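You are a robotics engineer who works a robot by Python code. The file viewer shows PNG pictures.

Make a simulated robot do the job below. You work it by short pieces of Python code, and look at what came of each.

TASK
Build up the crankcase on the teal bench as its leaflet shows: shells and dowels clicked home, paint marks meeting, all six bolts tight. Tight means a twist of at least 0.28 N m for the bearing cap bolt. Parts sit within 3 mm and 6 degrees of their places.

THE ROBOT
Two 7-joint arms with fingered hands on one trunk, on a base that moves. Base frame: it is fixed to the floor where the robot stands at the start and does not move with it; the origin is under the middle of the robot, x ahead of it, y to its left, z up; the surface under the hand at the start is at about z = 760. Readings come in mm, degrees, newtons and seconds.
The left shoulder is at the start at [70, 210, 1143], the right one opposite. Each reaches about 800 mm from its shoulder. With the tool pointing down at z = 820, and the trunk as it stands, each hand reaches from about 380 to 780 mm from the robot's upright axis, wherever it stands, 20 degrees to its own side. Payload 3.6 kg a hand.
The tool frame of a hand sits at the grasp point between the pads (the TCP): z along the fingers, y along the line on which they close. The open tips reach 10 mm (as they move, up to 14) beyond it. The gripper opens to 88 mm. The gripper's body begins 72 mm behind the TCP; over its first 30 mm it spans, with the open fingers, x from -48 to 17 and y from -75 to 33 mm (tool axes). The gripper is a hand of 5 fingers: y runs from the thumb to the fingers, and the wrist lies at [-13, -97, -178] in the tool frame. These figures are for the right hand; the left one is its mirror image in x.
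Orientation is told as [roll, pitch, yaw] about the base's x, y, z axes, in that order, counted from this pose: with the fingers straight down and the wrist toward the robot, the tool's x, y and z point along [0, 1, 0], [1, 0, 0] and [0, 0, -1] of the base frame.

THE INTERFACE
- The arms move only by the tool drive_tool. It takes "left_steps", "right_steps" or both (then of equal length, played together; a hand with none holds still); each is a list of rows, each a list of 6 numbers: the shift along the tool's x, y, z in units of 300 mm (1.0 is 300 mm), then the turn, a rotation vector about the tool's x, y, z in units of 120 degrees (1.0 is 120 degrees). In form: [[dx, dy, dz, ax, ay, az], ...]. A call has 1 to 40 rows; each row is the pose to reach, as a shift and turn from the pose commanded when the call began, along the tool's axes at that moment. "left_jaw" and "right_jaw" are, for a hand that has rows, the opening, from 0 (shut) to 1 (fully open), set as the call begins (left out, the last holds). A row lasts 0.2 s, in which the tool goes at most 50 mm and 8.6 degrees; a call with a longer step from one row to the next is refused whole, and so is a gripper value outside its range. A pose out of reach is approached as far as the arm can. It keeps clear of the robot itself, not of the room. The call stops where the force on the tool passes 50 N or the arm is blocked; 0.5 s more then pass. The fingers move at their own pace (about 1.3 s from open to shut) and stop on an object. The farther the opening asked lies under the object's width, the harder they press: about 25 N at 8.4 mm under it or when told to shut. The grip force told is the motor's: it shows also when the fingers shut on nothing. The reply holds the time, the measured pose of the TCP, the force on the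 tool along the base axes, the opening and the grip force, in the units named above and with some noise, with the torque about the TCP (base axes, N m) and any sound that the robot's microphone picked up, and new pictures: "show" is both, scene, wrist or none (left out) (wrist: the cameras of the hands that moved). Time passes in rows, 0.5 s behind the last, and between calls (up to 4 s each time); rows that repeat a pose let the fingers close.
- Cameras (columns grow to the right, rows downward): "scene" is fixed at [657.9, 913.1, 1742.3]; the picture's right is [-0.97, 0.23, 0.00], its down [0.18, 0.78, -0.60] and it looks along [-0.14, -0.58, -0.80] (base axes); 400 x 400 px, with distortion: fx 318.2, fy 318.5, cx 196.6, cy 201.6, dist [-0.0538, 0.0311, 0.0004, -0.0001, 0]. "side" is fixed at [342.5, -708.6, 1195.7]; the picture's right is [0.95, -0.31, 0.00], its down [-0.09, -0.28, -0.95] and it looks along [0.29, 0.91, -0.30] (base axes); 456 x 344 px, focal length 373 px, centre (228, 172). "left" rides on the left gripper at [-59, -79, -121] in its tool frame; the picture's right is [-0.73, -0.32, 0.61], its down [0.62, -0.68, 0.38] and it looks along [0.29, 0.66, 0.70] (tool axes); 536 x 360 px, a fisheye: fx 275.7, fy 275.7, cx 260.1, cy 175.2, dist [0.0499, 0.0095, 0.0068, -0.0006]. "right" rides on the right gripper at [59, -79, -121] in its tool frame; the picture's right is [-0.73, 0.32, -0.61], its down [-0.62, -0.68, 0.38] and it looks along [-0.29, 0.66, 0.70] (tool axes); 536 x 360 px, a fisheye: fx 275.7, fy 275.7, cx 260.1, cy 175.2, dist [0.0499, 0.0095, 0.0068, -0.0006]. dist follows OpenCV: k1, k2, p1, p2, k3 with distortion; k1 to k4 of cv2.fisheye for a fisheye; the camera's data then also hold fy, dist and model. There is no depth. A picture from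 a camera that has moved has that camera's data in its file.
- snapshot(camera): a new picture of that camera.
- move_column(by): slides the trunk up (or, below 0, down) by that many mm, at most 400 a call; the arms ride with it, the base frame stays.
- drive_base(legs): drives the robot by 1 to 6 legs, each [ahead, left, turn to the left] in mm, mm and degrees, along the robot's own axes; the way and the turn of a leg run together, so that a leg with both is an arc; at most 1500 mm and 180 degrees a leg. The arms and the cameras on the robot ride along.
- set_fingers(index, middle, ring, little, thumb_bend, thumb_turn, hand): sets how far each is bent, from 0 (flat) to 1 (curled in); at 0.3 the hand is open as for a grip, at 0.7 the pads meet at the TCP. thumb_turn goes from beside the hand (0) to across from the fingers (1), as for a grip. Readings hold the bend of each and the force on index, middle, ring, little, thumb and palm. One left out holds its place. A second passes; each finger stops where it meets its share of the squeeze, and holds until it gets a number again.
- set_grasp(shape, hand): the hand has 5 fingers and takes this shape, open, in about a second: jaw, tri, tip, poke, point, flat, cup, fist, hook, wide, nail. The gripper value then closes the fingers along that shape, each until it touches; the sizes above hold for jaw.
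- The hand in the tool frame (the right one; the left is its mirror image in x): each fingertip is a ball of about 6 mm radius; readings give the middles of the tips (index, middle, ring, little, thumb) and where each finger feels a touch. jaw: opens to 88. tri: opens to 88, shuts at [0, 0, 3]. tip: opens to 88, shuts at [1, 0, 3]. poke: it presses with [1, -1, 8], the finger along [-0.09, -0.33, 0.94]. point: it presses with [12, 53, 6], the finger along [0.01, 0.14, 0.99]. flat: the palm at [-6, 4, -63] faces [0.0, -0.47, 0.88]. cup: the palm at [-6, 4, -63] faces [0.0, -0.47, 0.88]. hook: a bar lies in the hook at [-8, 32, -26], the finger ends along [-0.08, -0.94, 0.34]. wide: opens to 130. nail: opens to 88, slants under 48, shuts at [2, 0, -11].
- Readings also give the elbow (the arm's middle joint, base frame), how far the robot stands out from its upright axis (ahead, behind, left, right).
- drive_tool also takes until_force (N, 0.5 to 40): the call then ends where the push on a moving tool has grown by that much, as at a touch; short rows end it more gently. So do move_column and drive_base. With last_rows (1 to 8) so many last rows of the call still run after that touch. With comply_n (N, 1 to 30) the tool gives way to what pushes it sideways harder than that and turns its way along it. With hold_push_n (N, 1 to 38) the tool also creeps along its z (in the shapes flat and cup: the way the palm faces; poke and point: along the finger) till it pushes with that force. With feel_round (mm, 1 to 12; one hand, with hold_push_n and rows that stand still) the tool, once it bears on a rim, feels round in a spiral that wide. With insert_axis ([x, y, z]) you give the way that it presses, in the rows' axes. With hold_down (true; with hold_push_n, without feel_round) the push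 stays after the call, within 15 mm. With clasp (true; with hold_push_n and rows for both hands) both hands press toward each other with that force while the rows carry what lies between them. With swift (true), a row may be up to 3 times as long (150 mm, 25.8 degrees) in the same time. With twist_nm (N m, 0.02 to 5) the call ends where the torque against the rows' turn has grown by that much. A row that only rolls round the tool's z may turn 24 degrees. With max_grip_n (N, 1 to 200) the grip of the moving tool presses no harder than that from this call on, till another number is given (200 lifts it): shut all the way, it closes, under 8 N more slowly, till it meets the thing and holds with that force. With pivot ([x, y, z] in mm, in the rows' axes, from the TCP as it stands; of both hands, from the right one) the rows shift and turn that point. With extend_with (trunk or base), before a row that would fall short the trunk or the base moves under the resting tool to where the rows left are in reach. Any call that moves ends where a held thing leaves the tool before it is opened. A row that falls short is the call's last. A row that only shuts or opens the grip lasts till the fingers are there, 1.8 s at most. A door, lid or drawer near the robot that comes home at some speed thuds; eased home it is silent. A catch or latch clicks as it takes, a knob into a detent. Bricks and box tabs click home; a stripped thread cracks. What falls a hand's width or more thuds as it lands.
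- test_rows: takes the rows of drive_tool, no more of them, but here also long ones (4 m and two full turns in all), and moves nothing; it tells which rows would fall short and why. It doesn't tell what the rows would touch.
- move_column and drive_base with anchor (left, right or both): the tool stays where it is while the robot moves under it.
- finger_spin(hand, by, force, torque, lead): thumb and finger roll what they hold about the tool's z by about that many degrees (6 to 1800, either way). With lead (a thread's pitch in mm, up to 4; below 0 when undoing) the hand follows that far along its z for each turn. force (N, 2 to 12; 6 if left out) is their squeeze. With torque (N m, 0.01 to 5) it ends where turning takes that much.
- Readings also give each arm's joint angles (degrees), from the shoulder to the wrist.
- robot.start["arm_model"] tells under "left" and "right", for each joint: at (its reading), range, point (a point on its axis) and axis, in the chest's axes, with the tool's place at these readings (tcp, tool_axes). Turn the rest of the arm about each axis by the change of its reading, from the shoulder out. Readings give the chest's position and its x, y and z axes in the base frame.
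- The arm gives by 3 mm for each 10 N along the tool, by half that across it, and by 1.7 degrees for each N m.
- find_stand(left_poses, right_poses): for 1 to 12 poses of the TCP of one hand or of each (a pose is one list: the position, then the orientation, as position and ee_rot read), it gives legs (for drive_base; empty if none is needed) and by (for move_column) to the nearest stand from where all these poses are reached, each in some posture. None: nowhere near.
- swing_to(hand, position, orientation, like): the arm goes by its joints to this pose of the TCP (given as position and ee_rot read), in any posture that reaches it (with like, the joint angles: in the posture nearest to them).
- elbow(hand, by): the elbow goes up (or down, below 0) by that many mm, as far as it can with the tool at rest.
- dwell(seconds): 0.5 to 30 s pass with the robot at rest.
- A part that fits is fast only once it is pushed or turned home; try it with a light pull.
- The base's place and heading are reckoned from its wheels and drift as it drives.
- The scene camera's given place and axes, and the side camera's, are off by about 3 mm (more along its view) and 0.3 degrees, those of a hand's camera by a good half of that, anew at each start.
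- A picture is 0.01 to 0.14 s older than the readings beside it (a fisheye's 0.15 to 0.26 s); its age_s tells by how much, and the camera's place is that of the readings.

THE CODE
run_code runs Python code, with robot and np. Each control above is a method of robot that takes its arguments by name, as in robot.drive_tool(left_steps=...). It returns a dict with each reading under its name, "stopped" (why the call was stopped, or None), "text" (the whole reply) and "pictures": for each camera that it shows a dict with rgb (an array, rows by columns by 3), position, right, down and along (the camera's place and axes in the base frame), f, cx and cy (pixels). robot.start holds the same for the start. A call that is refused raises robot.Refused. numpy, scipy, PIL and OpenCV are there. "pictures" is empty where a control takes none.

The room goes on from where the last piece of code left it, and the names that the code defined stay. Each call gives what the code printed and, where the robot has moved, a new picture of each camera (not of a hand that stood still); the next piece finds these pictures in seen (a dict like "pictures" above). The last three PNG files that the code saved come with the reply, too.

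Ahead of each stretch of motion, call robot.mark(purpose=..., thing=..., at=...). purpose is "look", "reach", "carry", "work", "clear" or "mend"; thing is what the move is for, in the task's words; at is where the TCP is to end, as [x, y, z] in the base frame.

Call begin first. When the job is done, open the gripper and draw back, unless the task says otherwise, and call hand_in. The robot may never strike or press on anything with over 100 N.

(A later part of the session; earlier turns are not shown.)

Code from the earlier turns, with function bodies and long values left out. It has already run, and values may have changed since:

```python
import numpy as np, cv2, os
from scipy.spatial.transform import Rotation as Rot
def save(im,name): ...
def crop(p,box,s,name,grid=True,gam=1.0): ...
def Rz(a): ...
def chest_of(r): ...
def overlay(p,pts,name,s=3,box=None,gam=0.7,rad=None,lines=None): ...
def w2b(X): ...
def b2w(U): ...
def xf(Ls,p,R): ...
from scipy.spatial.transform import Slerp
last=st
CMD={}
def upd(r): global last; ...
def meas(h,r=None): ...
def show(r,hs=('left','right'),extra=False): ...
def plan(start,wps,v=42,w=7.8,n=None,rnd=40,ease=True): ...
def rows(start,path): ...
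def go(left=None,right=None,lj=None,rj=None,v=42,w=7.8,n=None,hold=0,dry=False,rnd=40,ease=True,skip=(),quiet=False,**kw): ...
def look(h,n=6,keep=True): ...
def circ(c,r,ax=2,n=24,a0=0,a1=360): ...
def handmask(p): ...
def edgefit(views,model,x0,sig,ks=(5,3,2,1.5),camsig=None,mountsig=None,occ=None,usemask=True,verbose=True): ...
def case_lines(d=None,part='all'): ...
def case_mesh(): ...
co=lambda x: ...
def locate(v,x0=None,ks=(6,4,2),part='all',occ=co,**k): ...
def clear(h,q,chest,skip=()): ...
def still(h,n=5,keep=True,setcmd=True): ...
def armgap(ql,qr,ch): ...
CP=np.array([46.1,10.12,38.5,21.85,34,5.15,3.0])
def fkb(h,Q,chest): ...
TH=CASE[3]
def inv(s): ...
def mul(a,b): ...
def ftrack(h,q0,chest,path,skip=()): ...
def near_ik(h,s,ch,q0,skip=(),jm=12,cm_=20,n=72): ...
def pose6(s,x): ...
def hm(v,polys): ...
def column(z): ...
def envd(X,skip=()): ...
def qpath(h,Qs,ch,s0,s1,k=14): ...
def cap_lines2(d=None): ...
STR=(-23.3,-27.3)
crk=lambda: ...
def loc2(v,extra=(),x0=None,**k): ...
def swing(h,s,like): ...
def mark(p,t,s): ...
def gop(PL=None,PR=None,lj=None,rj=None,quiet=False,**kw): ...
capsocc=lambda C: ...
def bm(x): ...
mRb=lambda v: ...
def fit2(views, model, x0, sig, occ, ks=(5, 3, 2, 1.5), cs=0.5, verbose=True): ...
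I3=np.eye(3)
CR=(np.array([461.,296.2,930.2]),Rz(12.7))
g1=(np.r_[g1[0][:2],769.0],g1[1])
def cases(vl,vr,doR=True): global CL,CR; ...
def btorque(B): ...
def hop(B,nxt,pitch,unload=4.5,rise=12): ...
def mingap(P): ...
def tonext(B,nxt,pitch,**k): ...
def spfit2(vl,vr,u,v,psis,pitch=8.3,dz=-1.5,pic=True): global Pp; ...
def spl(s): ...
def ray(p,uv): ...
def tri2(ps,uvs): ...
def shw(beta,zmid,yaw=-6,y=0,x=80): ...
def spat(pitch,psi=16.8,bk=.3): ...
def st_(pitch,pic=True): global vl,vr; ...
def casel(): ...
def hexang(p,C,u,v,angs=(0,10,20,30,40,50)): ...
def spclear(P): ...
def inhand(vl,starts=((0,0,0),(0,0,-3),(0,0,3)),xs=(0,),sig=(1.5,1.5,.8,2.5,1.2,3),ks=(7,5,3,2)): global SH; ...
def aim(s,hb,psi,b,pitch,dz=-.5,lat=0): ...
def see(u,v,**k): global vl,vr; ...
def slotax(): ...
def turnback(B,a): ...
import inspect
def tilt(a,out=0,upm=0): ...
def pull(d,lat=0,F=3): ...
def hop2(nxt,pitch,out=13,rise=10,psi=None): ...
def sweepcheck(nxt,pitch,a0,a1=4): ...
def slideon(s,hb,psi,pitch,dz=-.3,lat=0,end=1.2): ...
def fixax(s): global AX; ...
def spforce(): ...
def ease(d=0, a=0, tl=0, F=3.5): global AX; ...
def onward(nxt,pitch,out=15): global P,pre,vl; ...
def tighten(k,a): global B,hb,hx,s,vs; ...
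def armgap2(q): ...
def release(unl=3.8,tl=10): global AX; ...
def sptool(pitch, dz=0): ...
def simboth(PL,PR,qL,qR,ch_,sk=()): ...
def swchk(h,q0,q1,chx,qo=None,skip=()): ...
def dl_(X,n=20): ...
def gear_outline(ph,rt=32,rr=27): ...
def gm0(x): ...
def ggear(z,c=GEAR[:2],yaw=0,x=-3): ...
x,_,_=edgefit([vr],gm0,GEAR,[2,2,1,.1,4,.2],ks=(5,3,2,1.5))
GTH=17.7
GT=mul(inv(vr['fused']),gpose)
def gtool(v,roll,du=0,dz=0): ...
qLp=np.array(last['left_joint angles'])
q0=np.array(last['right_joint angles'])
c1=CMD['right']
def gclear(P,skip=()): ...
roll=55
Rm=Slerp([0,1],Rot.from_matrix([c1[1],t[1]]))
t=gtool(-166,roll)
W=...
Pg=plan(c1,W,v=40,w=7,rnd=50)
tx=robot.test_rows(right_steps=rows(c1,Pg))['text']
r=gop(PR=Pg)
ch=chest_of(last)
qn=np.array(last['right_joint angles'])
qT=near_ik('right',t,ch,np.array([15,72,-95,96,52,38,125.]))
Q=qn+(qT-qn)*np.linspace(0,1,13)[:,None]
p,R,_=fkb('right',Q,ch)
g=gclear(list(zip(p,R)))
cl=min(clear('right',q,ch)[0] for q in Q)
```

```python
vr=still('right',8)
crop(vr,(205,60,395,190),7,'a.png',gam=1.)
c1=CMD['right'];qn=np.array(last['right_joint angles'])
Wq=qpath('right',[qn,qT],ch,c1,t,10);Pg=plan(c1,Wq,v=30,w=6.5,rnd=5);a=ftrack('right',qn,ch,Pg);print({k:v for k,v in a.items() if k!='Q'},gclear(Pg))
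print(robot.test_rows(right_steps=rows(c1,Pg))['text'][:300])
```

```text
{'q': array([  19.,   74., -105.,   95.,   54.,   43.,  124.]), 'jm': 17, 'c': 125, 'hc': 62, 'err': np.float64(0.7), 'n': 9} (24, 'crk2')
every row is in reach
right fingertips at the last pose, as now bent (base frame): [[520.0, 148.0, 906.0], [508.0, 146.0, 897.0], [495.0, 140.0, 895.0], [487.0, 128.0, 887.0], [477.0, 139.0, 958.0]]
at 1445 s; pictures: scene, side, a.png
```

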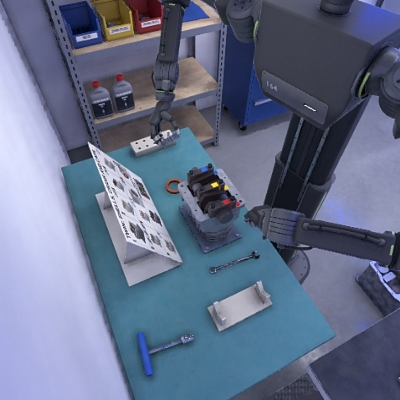

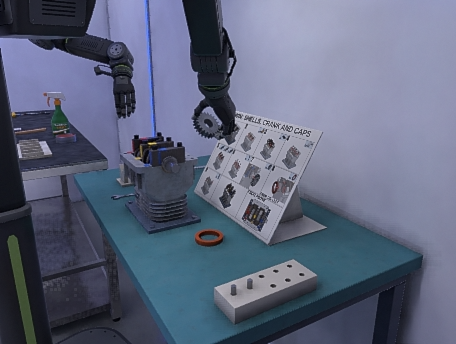

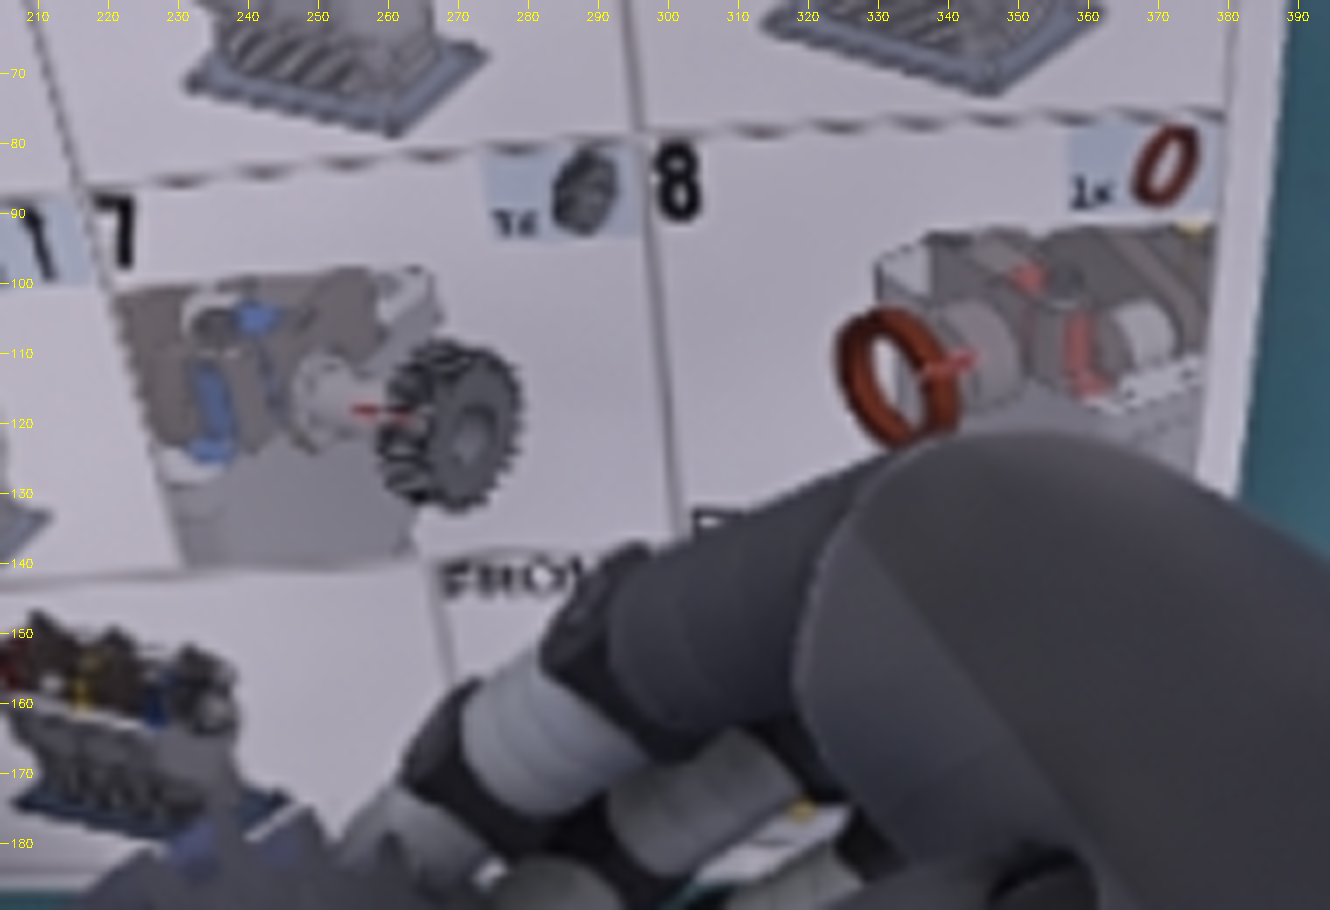

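```python
mark('carry','gear',t)
r=gop(PR=Pg);vr=still('right',8);vl=still('left',6)
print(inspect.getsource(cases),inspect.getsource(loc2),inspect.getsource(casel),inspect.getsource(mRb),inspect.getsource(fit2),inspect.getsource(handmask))
crop(vr,(0,60,360,360),3.5,'a.png',gam=.7);
```

```text
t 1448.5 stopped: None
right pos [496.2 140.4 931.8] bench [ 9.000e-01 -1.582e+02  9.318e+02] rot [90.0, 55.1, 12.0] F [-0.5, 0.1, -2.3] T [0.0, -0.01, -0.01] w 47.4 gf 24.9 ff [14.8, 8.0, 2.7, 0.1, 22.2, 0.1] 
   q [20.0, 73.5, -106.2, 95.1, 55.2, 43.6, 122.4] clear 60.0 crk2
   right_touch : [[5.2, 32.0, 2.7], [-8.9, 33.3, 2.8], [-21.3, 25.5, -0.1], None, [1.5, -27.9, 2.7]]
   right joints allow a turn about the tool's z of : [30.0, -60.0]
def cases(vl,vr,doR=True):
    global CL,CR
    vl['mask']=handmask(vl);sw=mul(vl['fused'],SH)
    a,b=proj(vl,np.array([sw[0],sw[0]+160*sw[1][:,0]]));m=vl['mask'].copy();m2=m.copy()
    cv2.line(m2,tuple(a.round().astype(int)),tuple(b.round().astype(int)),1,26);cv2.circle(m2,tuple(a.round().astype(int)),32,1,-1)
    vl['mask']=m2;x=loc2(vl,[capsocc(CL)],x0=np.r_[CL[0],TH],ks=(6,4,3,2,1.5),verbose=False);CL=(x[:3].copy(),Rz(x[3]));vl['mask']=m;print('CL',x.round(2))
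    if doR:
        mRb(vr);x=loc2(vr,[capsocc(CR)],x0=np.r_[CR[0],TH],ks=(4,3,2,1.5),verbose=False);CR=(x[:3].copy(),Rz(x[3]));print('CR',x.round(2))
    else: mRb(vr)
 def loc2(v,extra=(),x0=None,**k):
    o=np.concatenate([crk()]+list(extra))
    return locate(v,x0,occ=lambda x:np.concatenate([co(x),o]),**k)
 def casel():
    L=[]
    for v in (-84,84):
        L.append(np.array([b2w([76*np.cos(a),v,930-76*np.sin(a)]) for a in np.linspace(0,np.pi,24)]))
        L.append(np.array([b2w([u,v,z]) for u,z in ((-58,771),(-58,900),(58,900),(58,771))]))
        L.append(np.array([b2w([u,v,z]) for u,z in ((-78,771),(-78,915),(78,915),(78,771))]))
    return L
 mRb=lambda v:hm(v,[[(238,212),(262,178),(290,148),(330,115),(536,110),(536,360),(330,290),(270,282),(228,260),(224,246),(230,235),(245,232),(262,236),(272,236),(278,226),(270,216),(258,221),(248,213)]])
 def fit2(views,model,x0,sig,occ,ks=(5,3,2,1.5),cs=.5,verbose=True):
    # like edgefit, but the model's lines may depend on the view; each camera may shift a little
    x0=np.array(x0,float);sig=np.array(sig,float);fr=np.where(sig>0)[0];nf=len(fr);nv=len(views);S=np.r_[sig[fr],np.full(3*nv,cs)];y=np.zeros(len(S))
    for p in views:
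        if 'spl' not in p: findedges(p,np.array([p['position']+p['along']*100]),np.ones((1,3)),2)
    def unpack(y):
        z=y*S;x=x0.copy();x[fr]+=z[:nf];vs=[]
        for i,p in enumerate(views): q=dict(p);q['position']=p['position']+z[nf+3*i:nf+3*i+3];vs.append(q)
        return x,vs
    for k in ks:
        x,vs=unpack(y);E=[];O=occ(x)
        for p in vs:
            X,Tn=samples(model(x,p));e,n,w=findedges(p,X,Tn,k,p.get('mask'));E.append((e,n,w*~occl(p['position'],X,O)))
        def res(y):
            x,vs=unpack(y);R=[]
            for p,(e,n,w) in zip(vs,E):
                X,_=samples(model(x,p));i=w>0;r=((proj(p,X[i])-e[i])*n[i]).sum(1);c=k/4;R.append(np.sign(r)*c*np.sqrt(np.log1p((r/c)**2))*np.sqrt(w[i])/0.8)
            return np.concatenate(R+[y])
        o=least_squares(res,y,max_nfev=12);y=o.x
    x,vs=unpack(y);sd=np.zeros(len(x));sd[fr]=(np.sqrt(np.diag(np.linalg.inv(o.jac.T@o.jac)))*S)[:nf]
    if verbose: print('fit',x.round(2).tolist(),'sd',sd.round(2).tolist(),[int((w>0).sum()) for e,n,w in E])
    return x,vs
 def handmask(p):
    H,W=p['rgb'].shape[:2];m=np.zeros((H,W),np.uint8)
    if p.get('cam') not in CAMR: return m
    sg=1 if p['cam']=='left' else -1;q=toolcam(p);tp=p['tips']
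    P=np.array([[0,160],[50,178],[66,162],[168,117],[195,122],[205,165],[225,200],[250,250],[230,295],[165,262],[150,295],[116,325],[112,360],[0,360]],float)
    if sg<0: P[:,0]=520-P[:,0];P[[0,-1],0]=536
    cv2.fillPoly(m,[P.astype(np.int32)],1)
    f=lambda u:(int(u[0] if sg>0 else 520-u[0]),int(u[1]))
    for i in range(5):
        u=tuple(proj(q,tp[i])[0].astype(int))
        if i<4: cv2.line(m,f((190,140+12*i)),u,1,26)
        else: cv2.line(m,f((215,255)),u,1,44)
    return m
at 1449 s; pictures: scene, right, side, a.png
```

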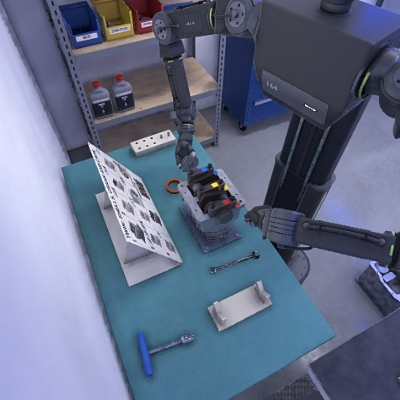

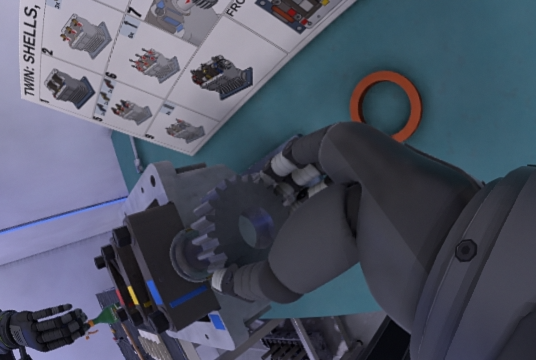

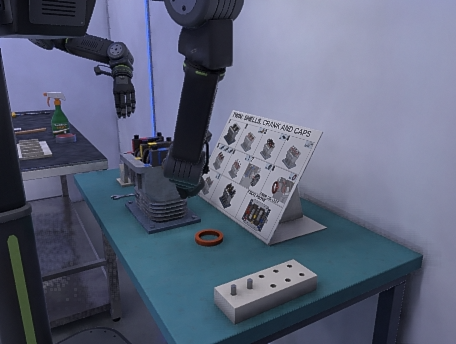

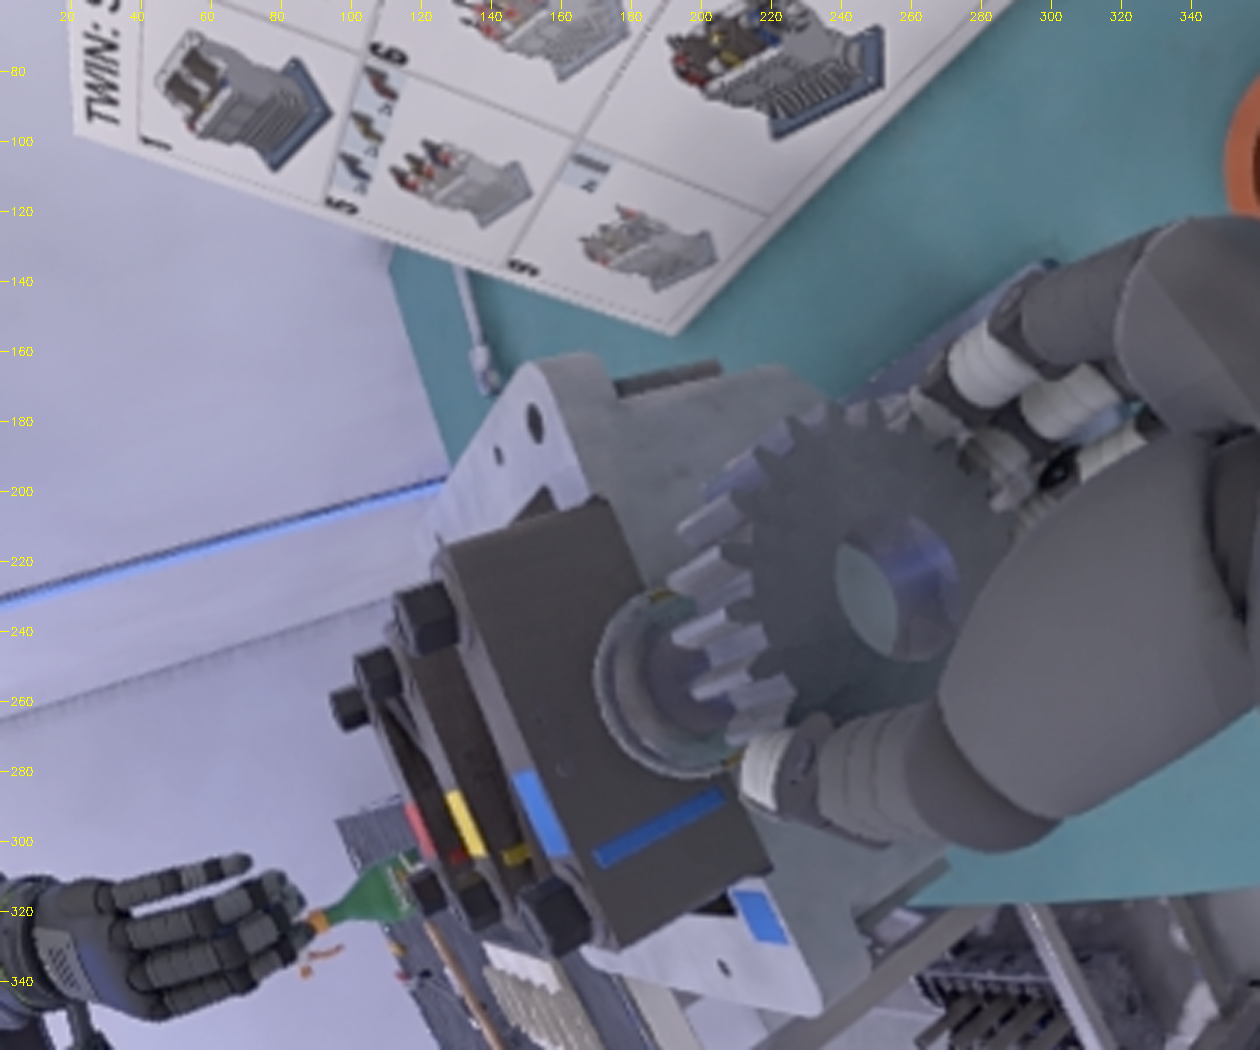

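```python
def gear_lines(far=True):
    L=[circ([0,0,0],12.25,2,36)]+gear_outline(0,32.6,27.6)
    if far: L+=[circ([0,0,GTH],12.25,2,36)]
    return L
def gear_mesh(s_):
    T=[];a=np.radians(np.arange(0,361,15))
    for a0,a1 in zip(a[:-1],a[1:]):
        P=lambda r,t,z:[r*np.cos(t),r*np.sin(t),z]
        for q in ([P(12.7,a0,.3),P(12.7,a1,.3),P(27,a1,.3),P(27,a0,.3)],[P(27,a0,.3),P(27,a1,.3),P(27,a1,GTH),P(27,a0,GTH)]):
            T+=[[q[0],q[1],q[2]],[q[0],q[2],q[3]]]
    return np.array(T)@s_[1].T+s_[0]
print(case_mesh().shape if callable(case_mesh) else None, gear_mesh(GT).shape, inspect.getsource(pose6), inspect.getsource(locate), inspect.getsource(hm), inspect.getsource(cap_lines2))
def mGear(v): hm(v,[[(258,168),(290,140),(330,115),(536,110),(536,360),(330,300),(280,306),(212,298),(208,268),(235,262),(266,255),(275,228),(296,205),(280,195),(262,180)]])
mGear(vr)
g0=mul(vr['fused'],GT)
x,_,_=edgefit([vr],lambda x:xf(gear_lines(),*pose6(g0,x)),np.zeros(6),[1.5,1.5,1,2,2,3],ks=(4,3,2,1.5),occ=lambda x:gear_mesh(pose6(g0,x)))
g1=pose6(g0,x)
save(overlay(vr,None,None,7,(170,160,320,310),gam=.6,lines=xf(gear_lines(),*g1)),'a.png')
```

```text
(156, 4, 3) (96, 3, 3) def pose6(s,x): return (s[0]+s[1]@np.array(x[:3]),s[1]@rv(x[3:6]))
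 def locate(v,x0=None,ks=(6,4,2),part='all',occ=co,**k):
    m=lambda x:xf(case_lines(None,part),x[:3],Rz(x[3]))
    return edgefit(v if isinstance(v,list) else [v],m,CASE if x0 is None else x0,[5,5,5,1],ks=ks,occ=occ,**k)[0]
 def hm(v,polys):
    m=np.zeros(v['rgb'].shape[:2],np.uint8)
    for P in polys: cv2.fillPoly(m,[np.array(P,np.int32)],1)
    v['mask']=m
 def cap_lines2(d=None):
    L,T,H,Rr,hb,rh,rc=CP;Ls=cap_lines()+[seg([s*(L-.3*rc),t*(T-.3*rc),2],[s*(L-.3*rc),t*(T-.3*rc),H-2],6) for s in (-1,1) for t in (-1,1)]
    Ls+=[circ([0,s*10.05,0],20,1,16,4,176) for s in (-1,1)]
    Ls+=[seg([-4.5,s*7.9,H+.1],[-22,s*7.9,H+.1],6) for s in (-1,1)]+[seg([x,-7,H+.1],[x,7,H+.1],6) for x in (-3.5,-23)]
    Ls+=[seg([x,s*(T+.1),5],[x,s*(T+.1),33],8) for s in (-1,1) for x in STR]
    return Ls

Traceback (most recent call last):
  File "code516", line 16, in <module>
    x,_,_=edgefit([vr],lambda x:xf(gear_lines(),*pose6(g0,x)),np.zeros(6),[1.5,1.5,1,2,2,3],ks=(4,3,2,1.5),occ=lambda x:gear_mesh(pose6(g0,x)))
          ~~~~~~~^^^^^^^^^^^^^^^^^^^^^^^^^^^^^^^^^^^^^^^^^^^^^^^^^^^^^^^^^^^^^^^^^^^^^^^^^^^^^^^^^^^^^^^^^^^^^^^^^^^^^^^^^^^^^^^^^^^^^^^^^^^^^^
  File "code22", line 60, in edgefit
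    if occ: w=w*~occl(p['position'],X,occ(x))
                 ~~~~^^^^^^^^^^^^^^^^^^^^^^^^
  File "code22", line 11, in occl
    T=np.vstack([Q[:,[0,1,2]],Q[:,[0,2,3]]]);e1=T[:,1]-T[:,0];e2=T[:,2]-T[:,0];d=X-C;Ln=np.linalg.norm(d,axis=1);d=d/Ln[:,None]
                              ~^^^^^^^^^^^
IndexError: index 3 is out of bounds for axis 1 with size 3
at 1449 s; pictures: none, as the robot has not moved
```

```python
def ring_mesh(s_,ri,ro,z0,z1):
    T=[];a=np.radians(np.arange(0,361,15));P=lambda r,t,z:[r*np.cos(t),r*np.sin(t),z]
    for a0,a1 in zip(a[:-1],a[1:]):
        T+=[[P(ri,a0,z0),P(ri,a1,z0),P(ro,a1,z0),P(ro,a0,z0)],[P(ro,a0,z0),P(ro,a1,z0),P(ro,a1,z1),P(ro,a0,z1)]]
    return np.array(T)@s_[1].T+s_[0]
def gear_mesh(s_): return ring_mesh(s_,12.8,27,.3,GTH)
def fitgear(v,g0,sig=(1.5,1.5,1,2,2,3),ks=(4,3,2,1.5)):
    x,_,_=edgefit([v],lambda x:xf(gear_lines(),*pose6(g0,x)),np.zeros(6),sig,ks=ks,occ=lambda x:gear_mesh(pose6(g0,x)));return pose6(g0,x)
g1=fitgear(vr,g0)
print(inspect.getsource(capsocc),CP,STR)
def capB_lines(C):
    # blue cap: stripe on the -u side
    return xf(xf(cap_lines2(),np.array([0,-75,.5]),I3),*C)
big=lambda s_:ring_mesh(s_,0,34,0,GTH)
def fitcase(v,C,extra,sig=(4,4,4,.7,.7,.7),ks=(6,4,3,2,1.5),capl=capB_lines):
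    f=lambda x:pose6(C,x)
    O=np.concatenate([crk(),capsocc(C),co(np.r_[C[0],TH])]+extra)
    x,_,_=edgefit([v],lambda x:xf(case_lines(None,'all'),*f(x))+capl(f(x)),np.zeros(6),sig,ks=ks,occ=lambda x:O);return f(x)
Cg=fitcase(vr,CR,[big(g1)])
print(Cg[0].round(1));gc=mul(inv(Cg),g1);print('gear in case',gc[0].round(2),gc[1][:,2].round(3))
save(overlay(vr,None,None,5,(80,140,320,350),gam=.6,lines=xf(gear_lines(),*g1)+capB_lines(Cg)+xf(case_lines(None,'all'),*Cg)+xf([circ([0,v_,0],11.8,1,30) for v_ in (-87.4,-123.5)],*Cg)),'a.png')
```

```text
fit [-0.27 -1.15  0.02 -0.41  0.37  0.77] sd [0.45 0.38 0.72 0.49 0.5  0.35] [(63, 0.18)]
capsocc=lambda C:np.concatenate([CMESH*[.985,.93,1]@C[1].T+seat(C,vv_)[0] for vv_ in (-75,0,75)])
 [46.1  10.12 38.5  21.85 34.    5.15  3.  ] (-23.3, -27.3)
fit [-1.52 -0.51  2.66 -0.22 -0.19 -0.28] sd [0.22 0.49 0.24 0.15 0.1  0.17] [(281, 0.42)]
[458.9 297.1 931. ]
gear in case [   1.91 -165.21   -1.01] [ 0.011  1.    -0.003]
at 1449 s; pictures: a.png
```

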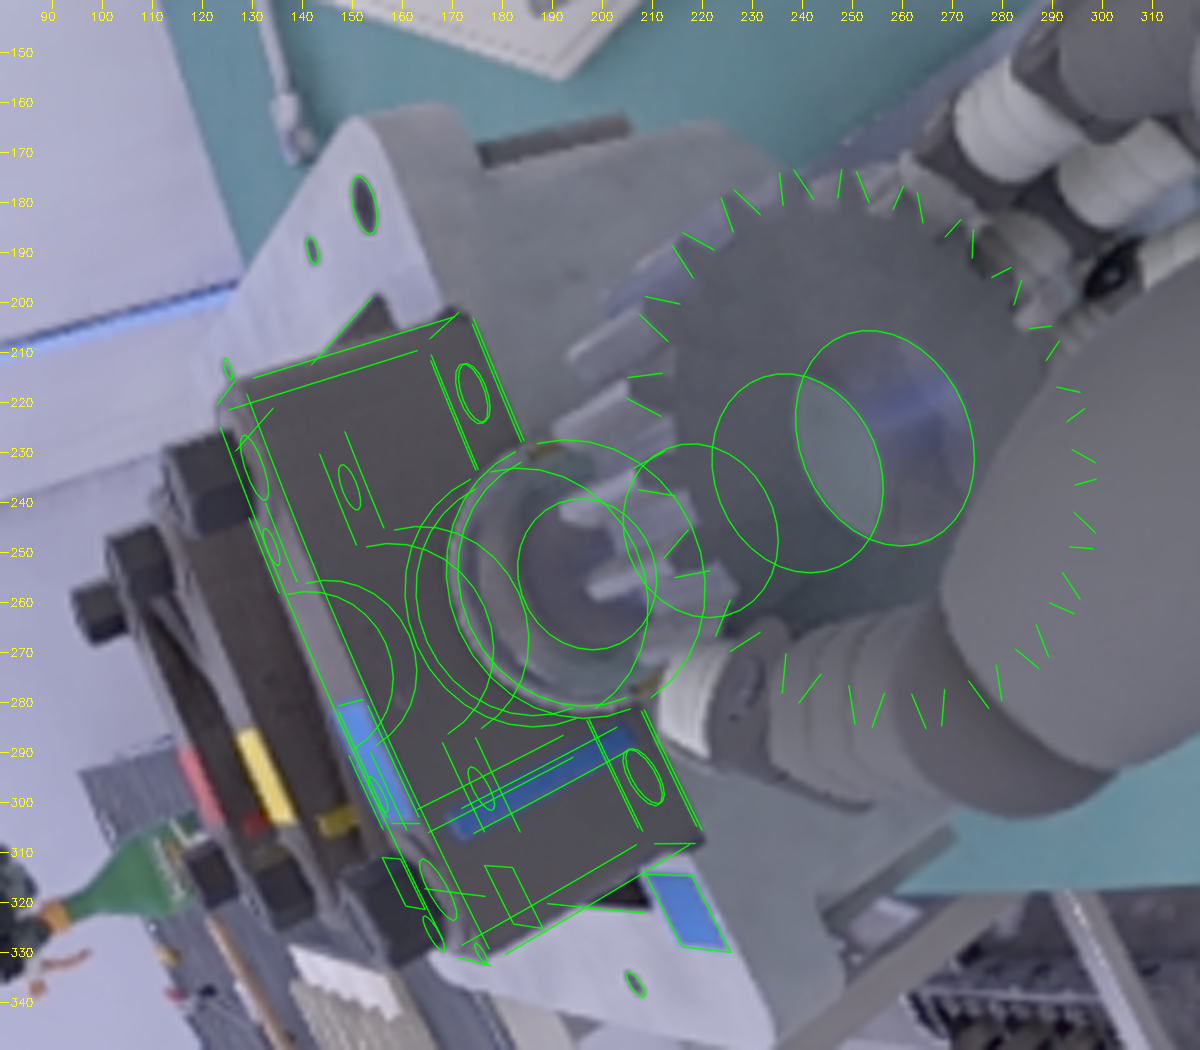

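```python
def align(gc,v,du=0,dz=0):
    # the pose in the case frame with the axis along +v, same spin
    z=gc[1][:,2];ax=np.cross(z,[0,np.sign(z[1]),0]);Rn=Rot.from_rotvec(ax).as_matrix()@gc[1];return (np.array([du,v,dz]),Rn)
def totool(C,gnow,gnew,h='right'): return mul(mul(mul(C,gnew),inv(mul(C,gnow))),CMD[h])
t=totool(Cg,gc,align(gc,-144.2));mark('carry','gear',t)
go(right=[t],ease=False,v=12)
vr=still('right',8);mGear(vr)
GT=mul(inv(vg_f),g1) if 'vg_f' in globals() else GT
g1=fitgear(vr,mul(vr['fused'],GT));Cg=fitcase(vr,(Cg[0],Rz(TH+.1)),[big(g1)],ks=(4,3,2,1.5));gc=mul(inv(Cg),g1);print('gear in case',gc[0].round(2),gc[1][:,2].round(3))
save(overlay(vr,None,None,5,(80,140,320,350),gam=.6,lines=xf(gear_lines(),*g1)+capB_lines(Cg)+xf([circ([0,v_,0],11.8,1,30) for v_ in (-87.4,-123.5)],*Cg)),'a.png')
```

```text
t 1449.8 stopped: None
right pos [490.6 161.1 932.5] bench [-2.000e-01 -1.367e+02  9.325e+02] rot [90.6, 55.0, 13.2] F [-0.4, -0.2, -3.3] T [-0.02, -0.02, -0.02] w 47.5 gf 25.0 ff [14.0, 9.5, 3.1, 0.0, 23.9, 0.0] 
   q [19.8, 72.5, -105.0, 97.6, 57.1, 41.0, 119.4] clear 38.0 crk2
   right_touch : [[5.2, 31.6, 3.7], [-8.9, 32.3, 3.1], [-21.6, 25.8, -0.7], None, [0.6, -28.3, 3.1]]
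   right joints allow a turn about the tool's z of : [30.0, -60.0]
fit [ 0.08 -0.25  0.39 -0.68  0.15 -0.65] sd [0.49 0.37 0.73 0.52 0.61 0.39] [(63, 0.17)]
fit [ 1.03 -0.11 -1.04 -0.78 -0.18  0.07] sd [0.39 0.52 0.45 0.3  0.15 0.3 ] [(204, 0.43)]
gear in case [  -1.11 -143.42   -0.84] [-0.007  1.     0.012]
at 1450 s; pictures: scene, right, side, a.png
```

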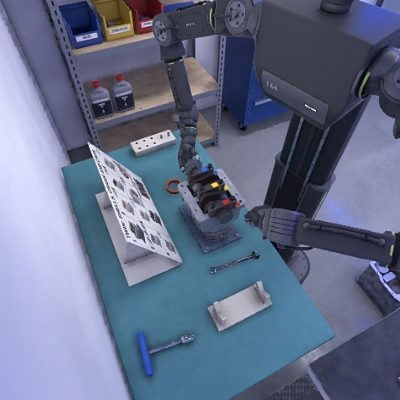

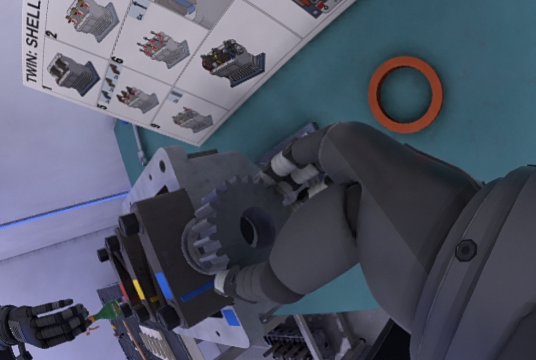

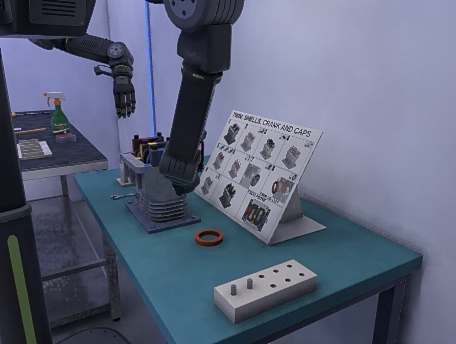

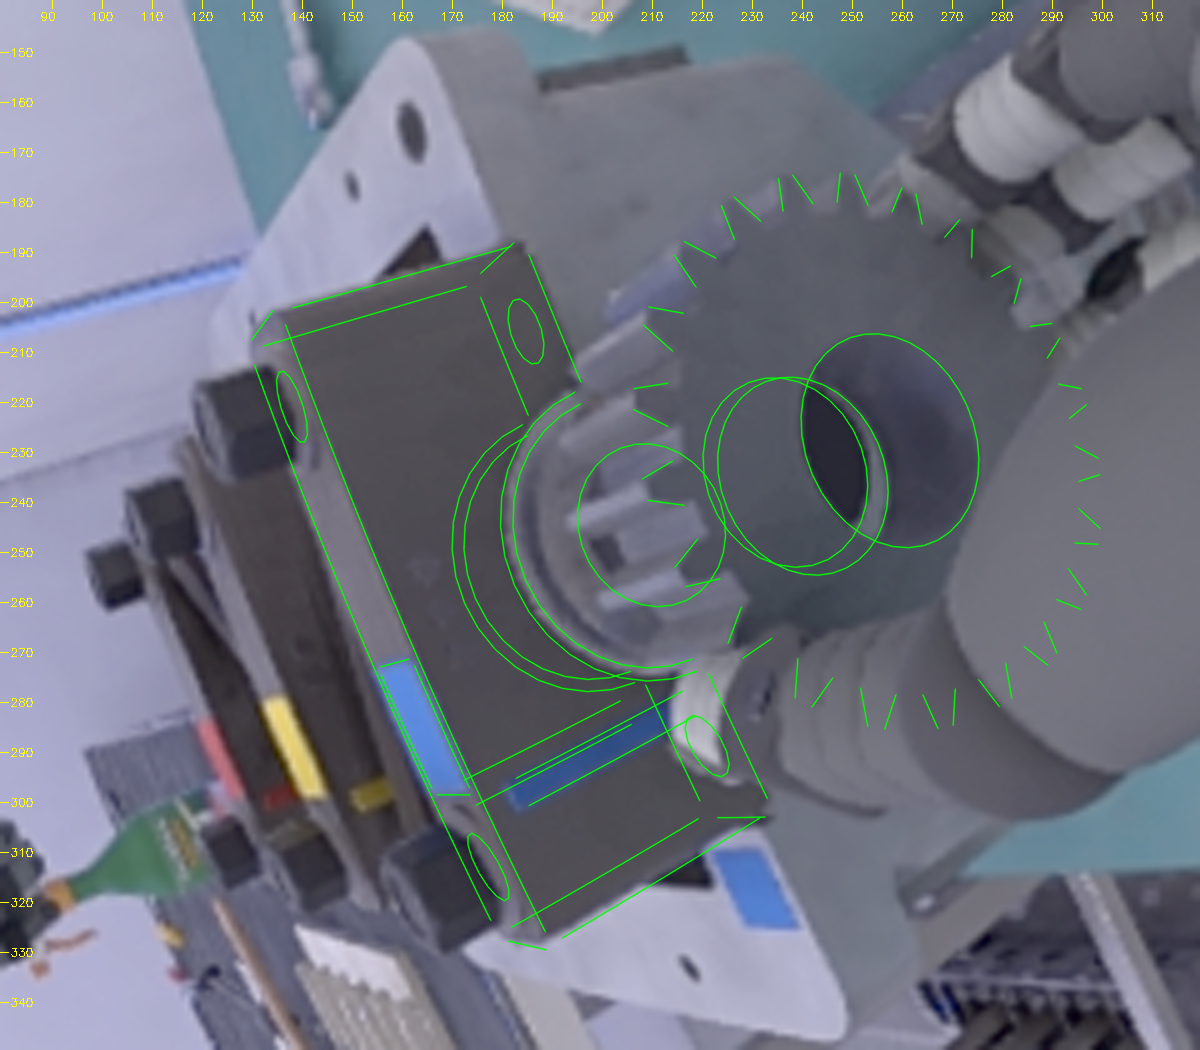

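```python
GT=mul(inv(vr['fused']),g1)
c=CMD['right'];ax=Cg[1][:,1];d=Cg[1]@[.8,0,.6]
P=[(c[0]+d+k*ax,c[1]) for k in (0.5,3,6,10,15,20,25,30,34)]
mark('work','gear',(c[0]+d+38*ax,c[1]))
r=gop(PR=P,until_force=6)
print((CMD['right'][0]-c[0])@Cg[1],r.get('sound'))
```

```text
t 1453.1 stopped: None
right pos [483.8 193.  932.2] bench [   0.  -104.1  932.2] rot [90.5, 55.0, 13.2] F [0.2, -1.3, -6.8] T [-0.07, -0.01, 0.02] w 47.0 gf 25.3 ff [15.1, 9.8, 3.9, 0.0, 21.8, 0.1] 
   q [19.0, 70.2, -102.3, 100.8, 62.4, 36.7, 113.3] clear 5.0 crk2
   right_touch : [[5.2, 32.5, 3.3], [-9.0, 32.9, 2.9], [-20.5, 27.3, 0.5], None, [-0.3, -27.6, 3.2]]
   right joints allow a turn about the tool's z of : [30.0, -70.0]
[ 0.8 34.   0.6] None
at 1453 s; pictures: scene, right, side
```

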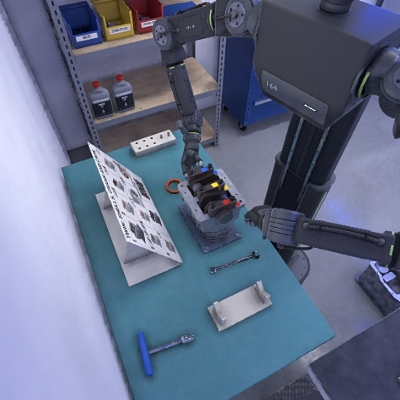

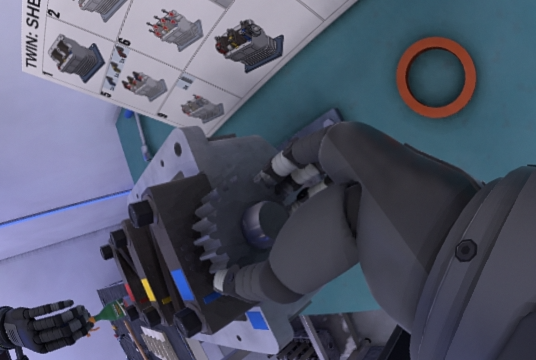

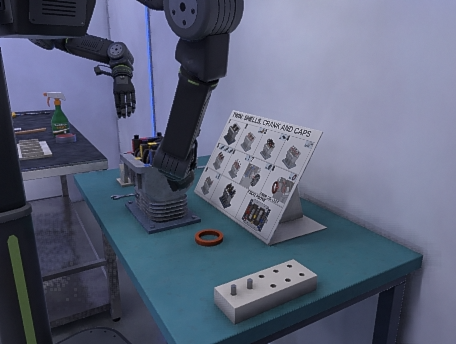

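```python
c=CMD['right'];d=np.array([0,0,-.6])
P=[(c[0]+d+k*ax,c[1]) for k in (1.5,3,4.5,6,7.5,9,10.5,12)]
r=gop(PR=P,until_force=16)
print((CMD['right'][0]-c[0])@Cg[1],r.get('sound'));print(r['text'])
```

```text
t 1455.1 stopped: None
right pos [482.7 199.2 932.1] bench [ 3.000e-01 -9.780e+01  9.321e+02] rot [90.3, 55.0, 12.9] F [3.6, -14.0, -3.3] T [-0.05, -0.07, -0.02] w 47.8 gf 25.9 ff [14.3, 9.1, 4.6, 0.0, 23.9, 0.1] 
   q [18.5, 69.5, -101.3, 101.6, 64.5, 35.3, 111.1] clear -1.0 crk2
   right_touch : [[4.1, 33.4, 3.4], [-9.6, 32.7, 3.4], [-21.3, 25.7, 0.4], None, [-0.6, -28.0, 2.2]]
   right joints allow a turn about the tool's z of : [30.0, -70.0]
[-0.23159253  4.63572169 -0.66325567] None
clock: 1455.1
left_position: [378.3, 514.5, 1021.1]
left_ee_rot: [0.0, -1.3, -92.7]
left_force: [0.7, 0.0, -0.5]
left_torque: [0.0, 0.02, 0.01]
left_gripper_width: 25.8
left_finger_force: 0.1
left_shape: jaw
left_bend: [0.58, 0.58, 0.58, 0.58, 0.59, 1.0]
left_finger forces: [0.0, 0.0, 0.0, 0.0, 0.1, 0.0]
left_fingertips: [[-4.9, 18.7, 3.2], [9.2, 19.5, 4.1], [23.1, 20.3, -0.5], [36.3, 21.0, -10.1], [0.0, -19.7, 3.4]]
left_joint angles: [51.2, 55.3, -84.4, 118.1, 94.4, -59.1, -69.8]
left_elbow: [154.5, 768.2, 1274.9]
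right_position: [482.7, 199.2, 932.1]
right_ee_rot: [90.3, 55.0, 12.9]
right_force: [3.6, -14.0, -3.3]
right_torque: [-0.05, -0.07, -0.02]
right_gripper_width: 47.8
right_finger_force: 25.9
right_shape: jaw
right_bend: [0.43, 0.43, 0.49, 0.5, 0.55, 1.0]
right_finger forces: [14.3, 9.1, 4.6, 0.0, 23.9, 0.1]
right_fingertips: [[3.6, 34.9, 2.7], [-9.5, 36.1, 3.5], [-22.0, 31.3, -0.7], [-36.3, 30.0, -9.9], [0.2, -33.2, 2.7]]
right_touch: [[4.1, 33.4, 3.4], [-9.6, 32.7, 3.4], [-21.3, 25.7, 0.4], -, [-0.6, -28.0, 2.2]]
right_joint angles: [18.5, 69.5, -101.3, 101.6, 64.5, 35.3, 111.1]
right_elbow: [489.2, -111.3, 1264.7]
right joints allow a turn about the tool's z of: [30.0, -70.0]
trunk travel left (down, up): [-933.0, 7.0]
robot x, y, heading: [164.2, 265.6, 28.3]
stands out: [427.0, 267.0, 507.0, 559.0]
chest position: [168.3, 263.9, 1396.9]
chest axes: [[0.8807, 0.4737, -0.0009], [-0.4737, 0.8807, 0.0033], [0.0023, -0.0025, 1.0]]
at 1455 s; pictures: scene, right, side
```

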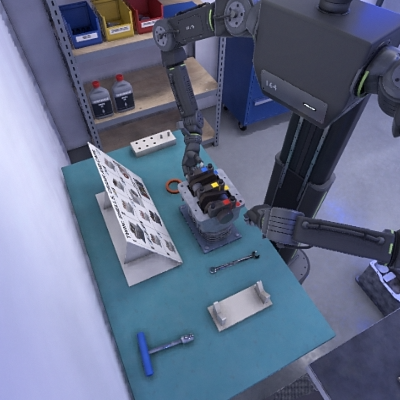

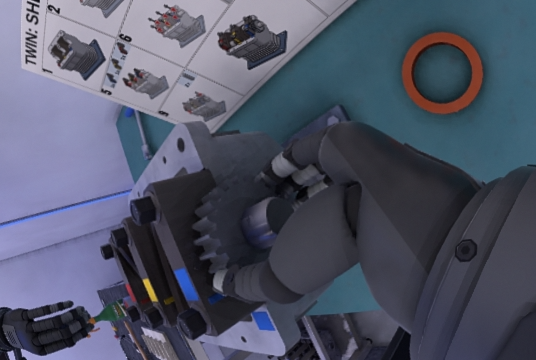

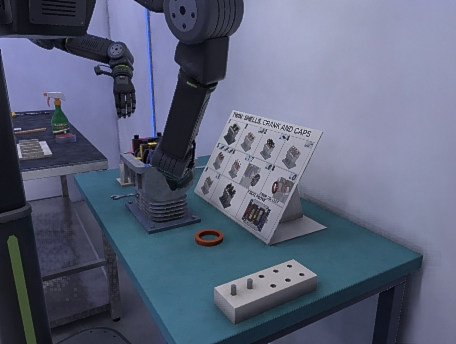

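```python
def seegear():
    global vr,g1,Cg,gc
    vr=still('right',8);mGear(vr);cv2.circle(vr['mask'],(268,222),24,1,-1)
    g1=fitgear(vr,mul(vr['fused'],GT));Cg=fitcase(vr,(Cg[0],Rz(TH+.1)),[big(g1)],ks=(4,3,2,1.5));gc=mul(inv(Cg),g1);print('gear in case',gc[0].round(2),gc[1][:,2].round(3),last['right_mean force'])
    save(np.hstack([overlay(vr,None,None,5,(170,150,310,310),gam=.5,lines=xf(gear_lines(),*g1)+capB_lines(Cg)+xf([circ([0,v_,0],11.8,1,30) for v_ in (-123.5,)],*Cg)),crop(vr,(170,150,310,310),5,None,gam=.5)]),'a.png')
seegear()
```

```text
fit [ 0.45  0.19 -0.12  0.82 -0.38  1.35] sd [0.52 0.44 0.84 1.32 1.17 0.6 ] [(27, 0.19)]
fit [-0.53 -0.28  0.33 -0.7  -0.17  0.37] sd [0.21 0.31 0.28 0.18 0.12 0.17] [(173, 0.4)]
gear in case [  -0.19 -104.56   -1.24] [0.007 1.    0.023] [3.59, -13.33, -3.34]
at 1456 s; pictures: scene, side, a.png
```

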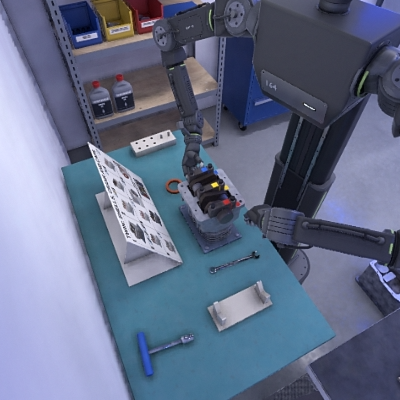

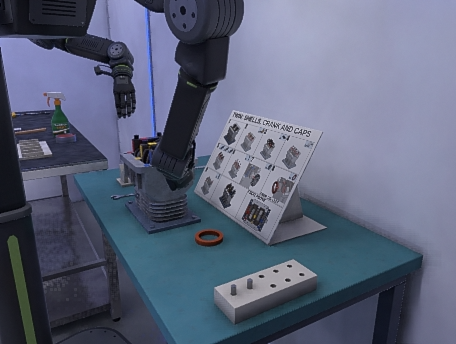

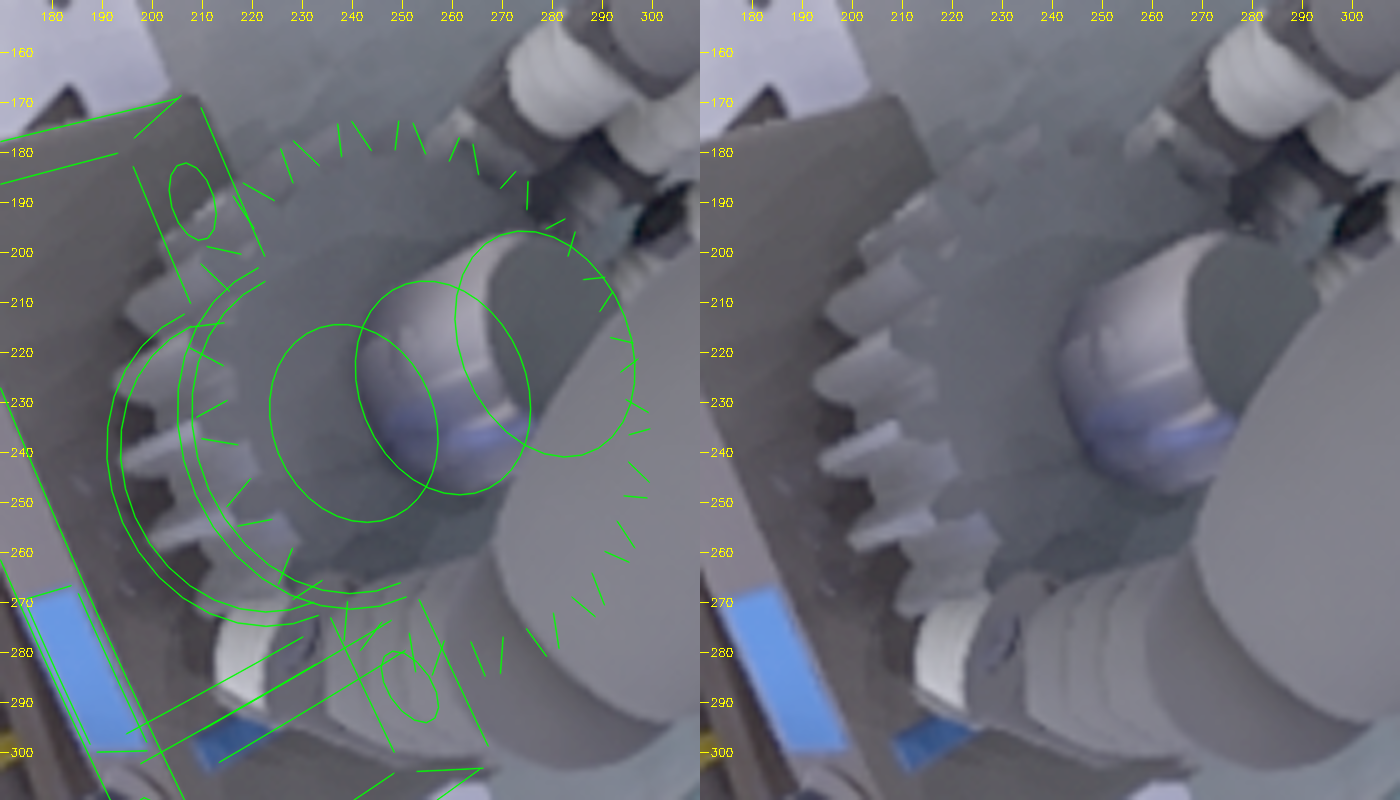

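```python
c=CMD['right'];mark('work','gear',(c[0]-3*ax,c[1]))
for k in (6.5,2.6):
    c=CMD['right'];t=(c[0]-k*ax,c[1]);r=upd(robot.drive_tool(right_steps=rows(c,[t,t,t])));CMD['right']=t
    print(k,(np.array(r['right_mean force'])@Cg[1]).round(2),w2b(np.array(r['right_position'])).round(1),r.get('sound'))
seegear()
```

```text
6.5 [ 0.68 -4.97 -3.11] [-9.00e-01 -9.70e+01  9.33e+02] None
2.6 [ 1.23 -0.33 -3.41] [ 1.000e-01 -9.930e+01  9.332e+02] None
fit [ 0.2  -0.01  0.08 -0.3  -0.36 -0.21] sd [0.51 0.45 0.83 1.43 1.05 0.48] [(29, 0.26)]
fit [-0.55 -0.01  0.49 -0.69 -0.03  0.48] sd [0.17 0.31 0.21 0.13 0.11 0.14] [(190, 0.34)]
gear in case [  -0.23 -106.41   -0.94] [-0.007  1.     0.013] [0.75, 0.05, -2.82]
at 1458 s; pictures: scene, side, a.png
```

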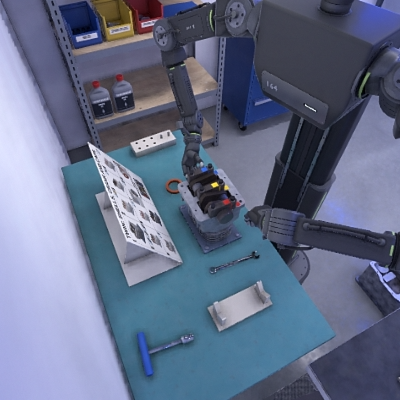

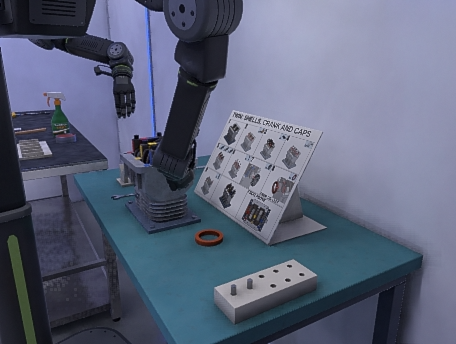

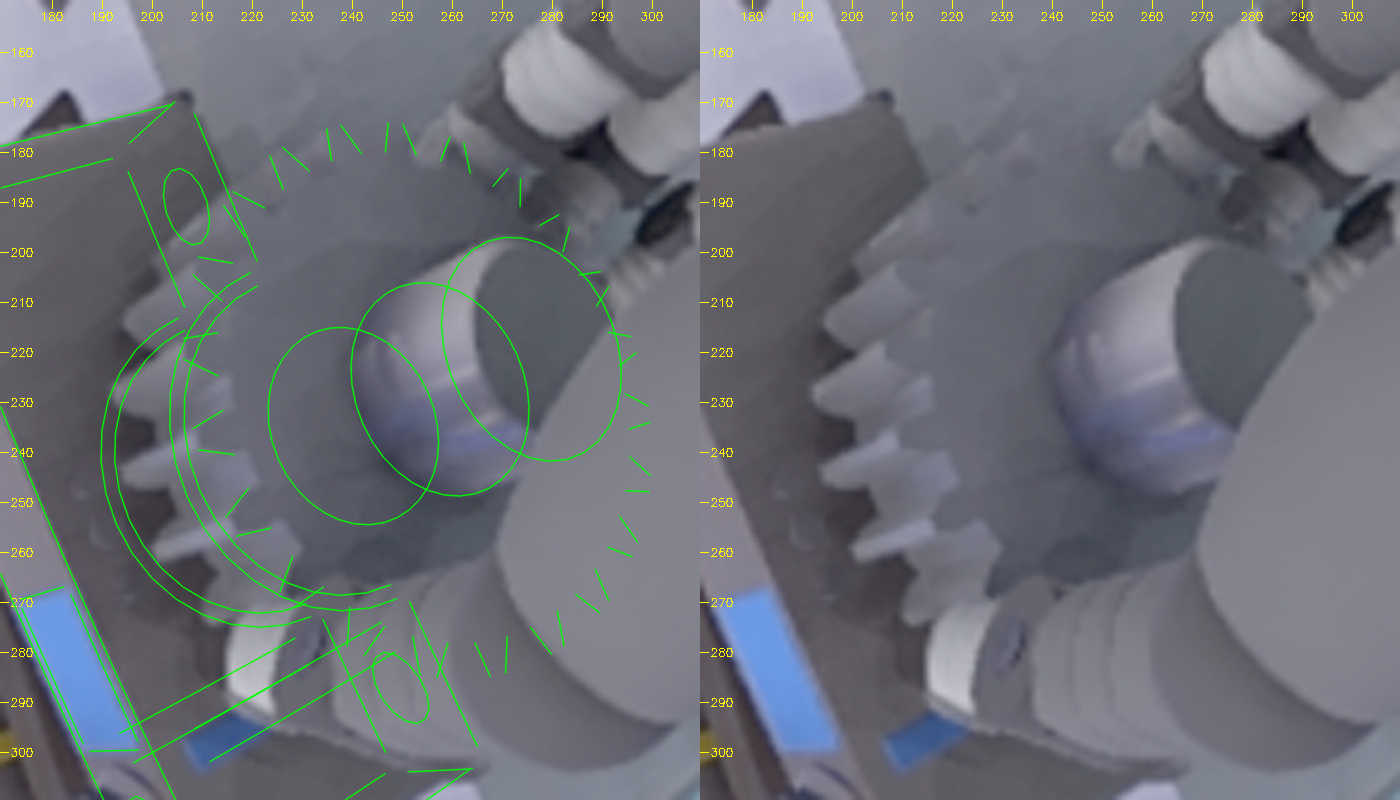

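```python
sd0=look('side',8)['rgb'].astype(float)
c=CMD['right'];mark('work','gear',(c[0]+2*ax,c[1]))
r=upd(robot.drive_tool(right_steps=[[0]*6]*9,hold_push_n=22));CMD['right']=meas('right')
print((np.array(r['right_mean force'])@Cg[1]).round(2),(np.array(r['right_force'])@Cg[1]).round(2),w2b(np.array(r['right_position'])).round(1),r.get('sound'),r['right_finger forces'],r['right_touch']);print([l for l in r['text'].split('\n') if not l.startswith(('left','right_'))])
sd1=look('side',8)['rgb'].astype(float)
def shiftof(a,b,box):
    x0,y0,x1,y1=box;g=lambda i:i[y0:y1,x0:x1].mean(2).astype(np.float32);W=np.eye(2,3,dtype=np.float32)
    return cv2.findTransformECC(g(a),g(b),W,cv2.MOTION_TRANSLATION,(3,50,1e-5),None,1)[1][:,2].round(2)
print('case',shiftof(sd0,sd1,(116,135,155,232)),'block',shiftof(sd0,sd1,(210,255,322,325)))
seegear()
```

```text
[ -0.4  -14.98  -2.12] [ -0.35 -17.52  -4.51] [ -1.2 -90.8 931.3] None [14.8, 8.1, 3.4, 0.0, 22.6, 0.0] [[6.4, 32.3, 2.9], [-7.8, 32.1, 3.5], [-21.4, 25.6, -0.2], None, [-0.2, -27.2, 2.1]]
['clock: 1460.1', "right joints allow a turn about the tool's z of: [30.0, -70.0]", 'trunk travel left (down, up): [-933.0, 7.0]', 'robot x, y, heading: [164.2, 265.7, 28.3]', 'stands out: [426.0, 267.0, 506.0, 558.0]', 'chest position: [168.0, 261.6, 1395.6]', 'chest axes: [[0.8806, 0.474, -0.0004], [-0.4739, 0.8805, 0.004], [0.0023, -0.0033, 1.0]]']
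case [-0.01  0.01] block [0. 0.]
fit [ 1.55  0.49 -0.44  0.27  0.07 -2.15] sd [0.61 0.47 0.87 1.46 1.34 0.75] [(30, 0.28)]
fit [ 0.28  0.79 -0.51 -0.88 -0.14  0.2 ] sd [0.25 0.32 0.29 0.19 0.12 0.2 ] [(158, 0.37)]
gear in case [ -0.67 -99.24  -3.46] [0.003 1.    0.01 ] [2.82, -17.97, -4.55]
at 1461 s; pictures: scene, right, side, a.png
```

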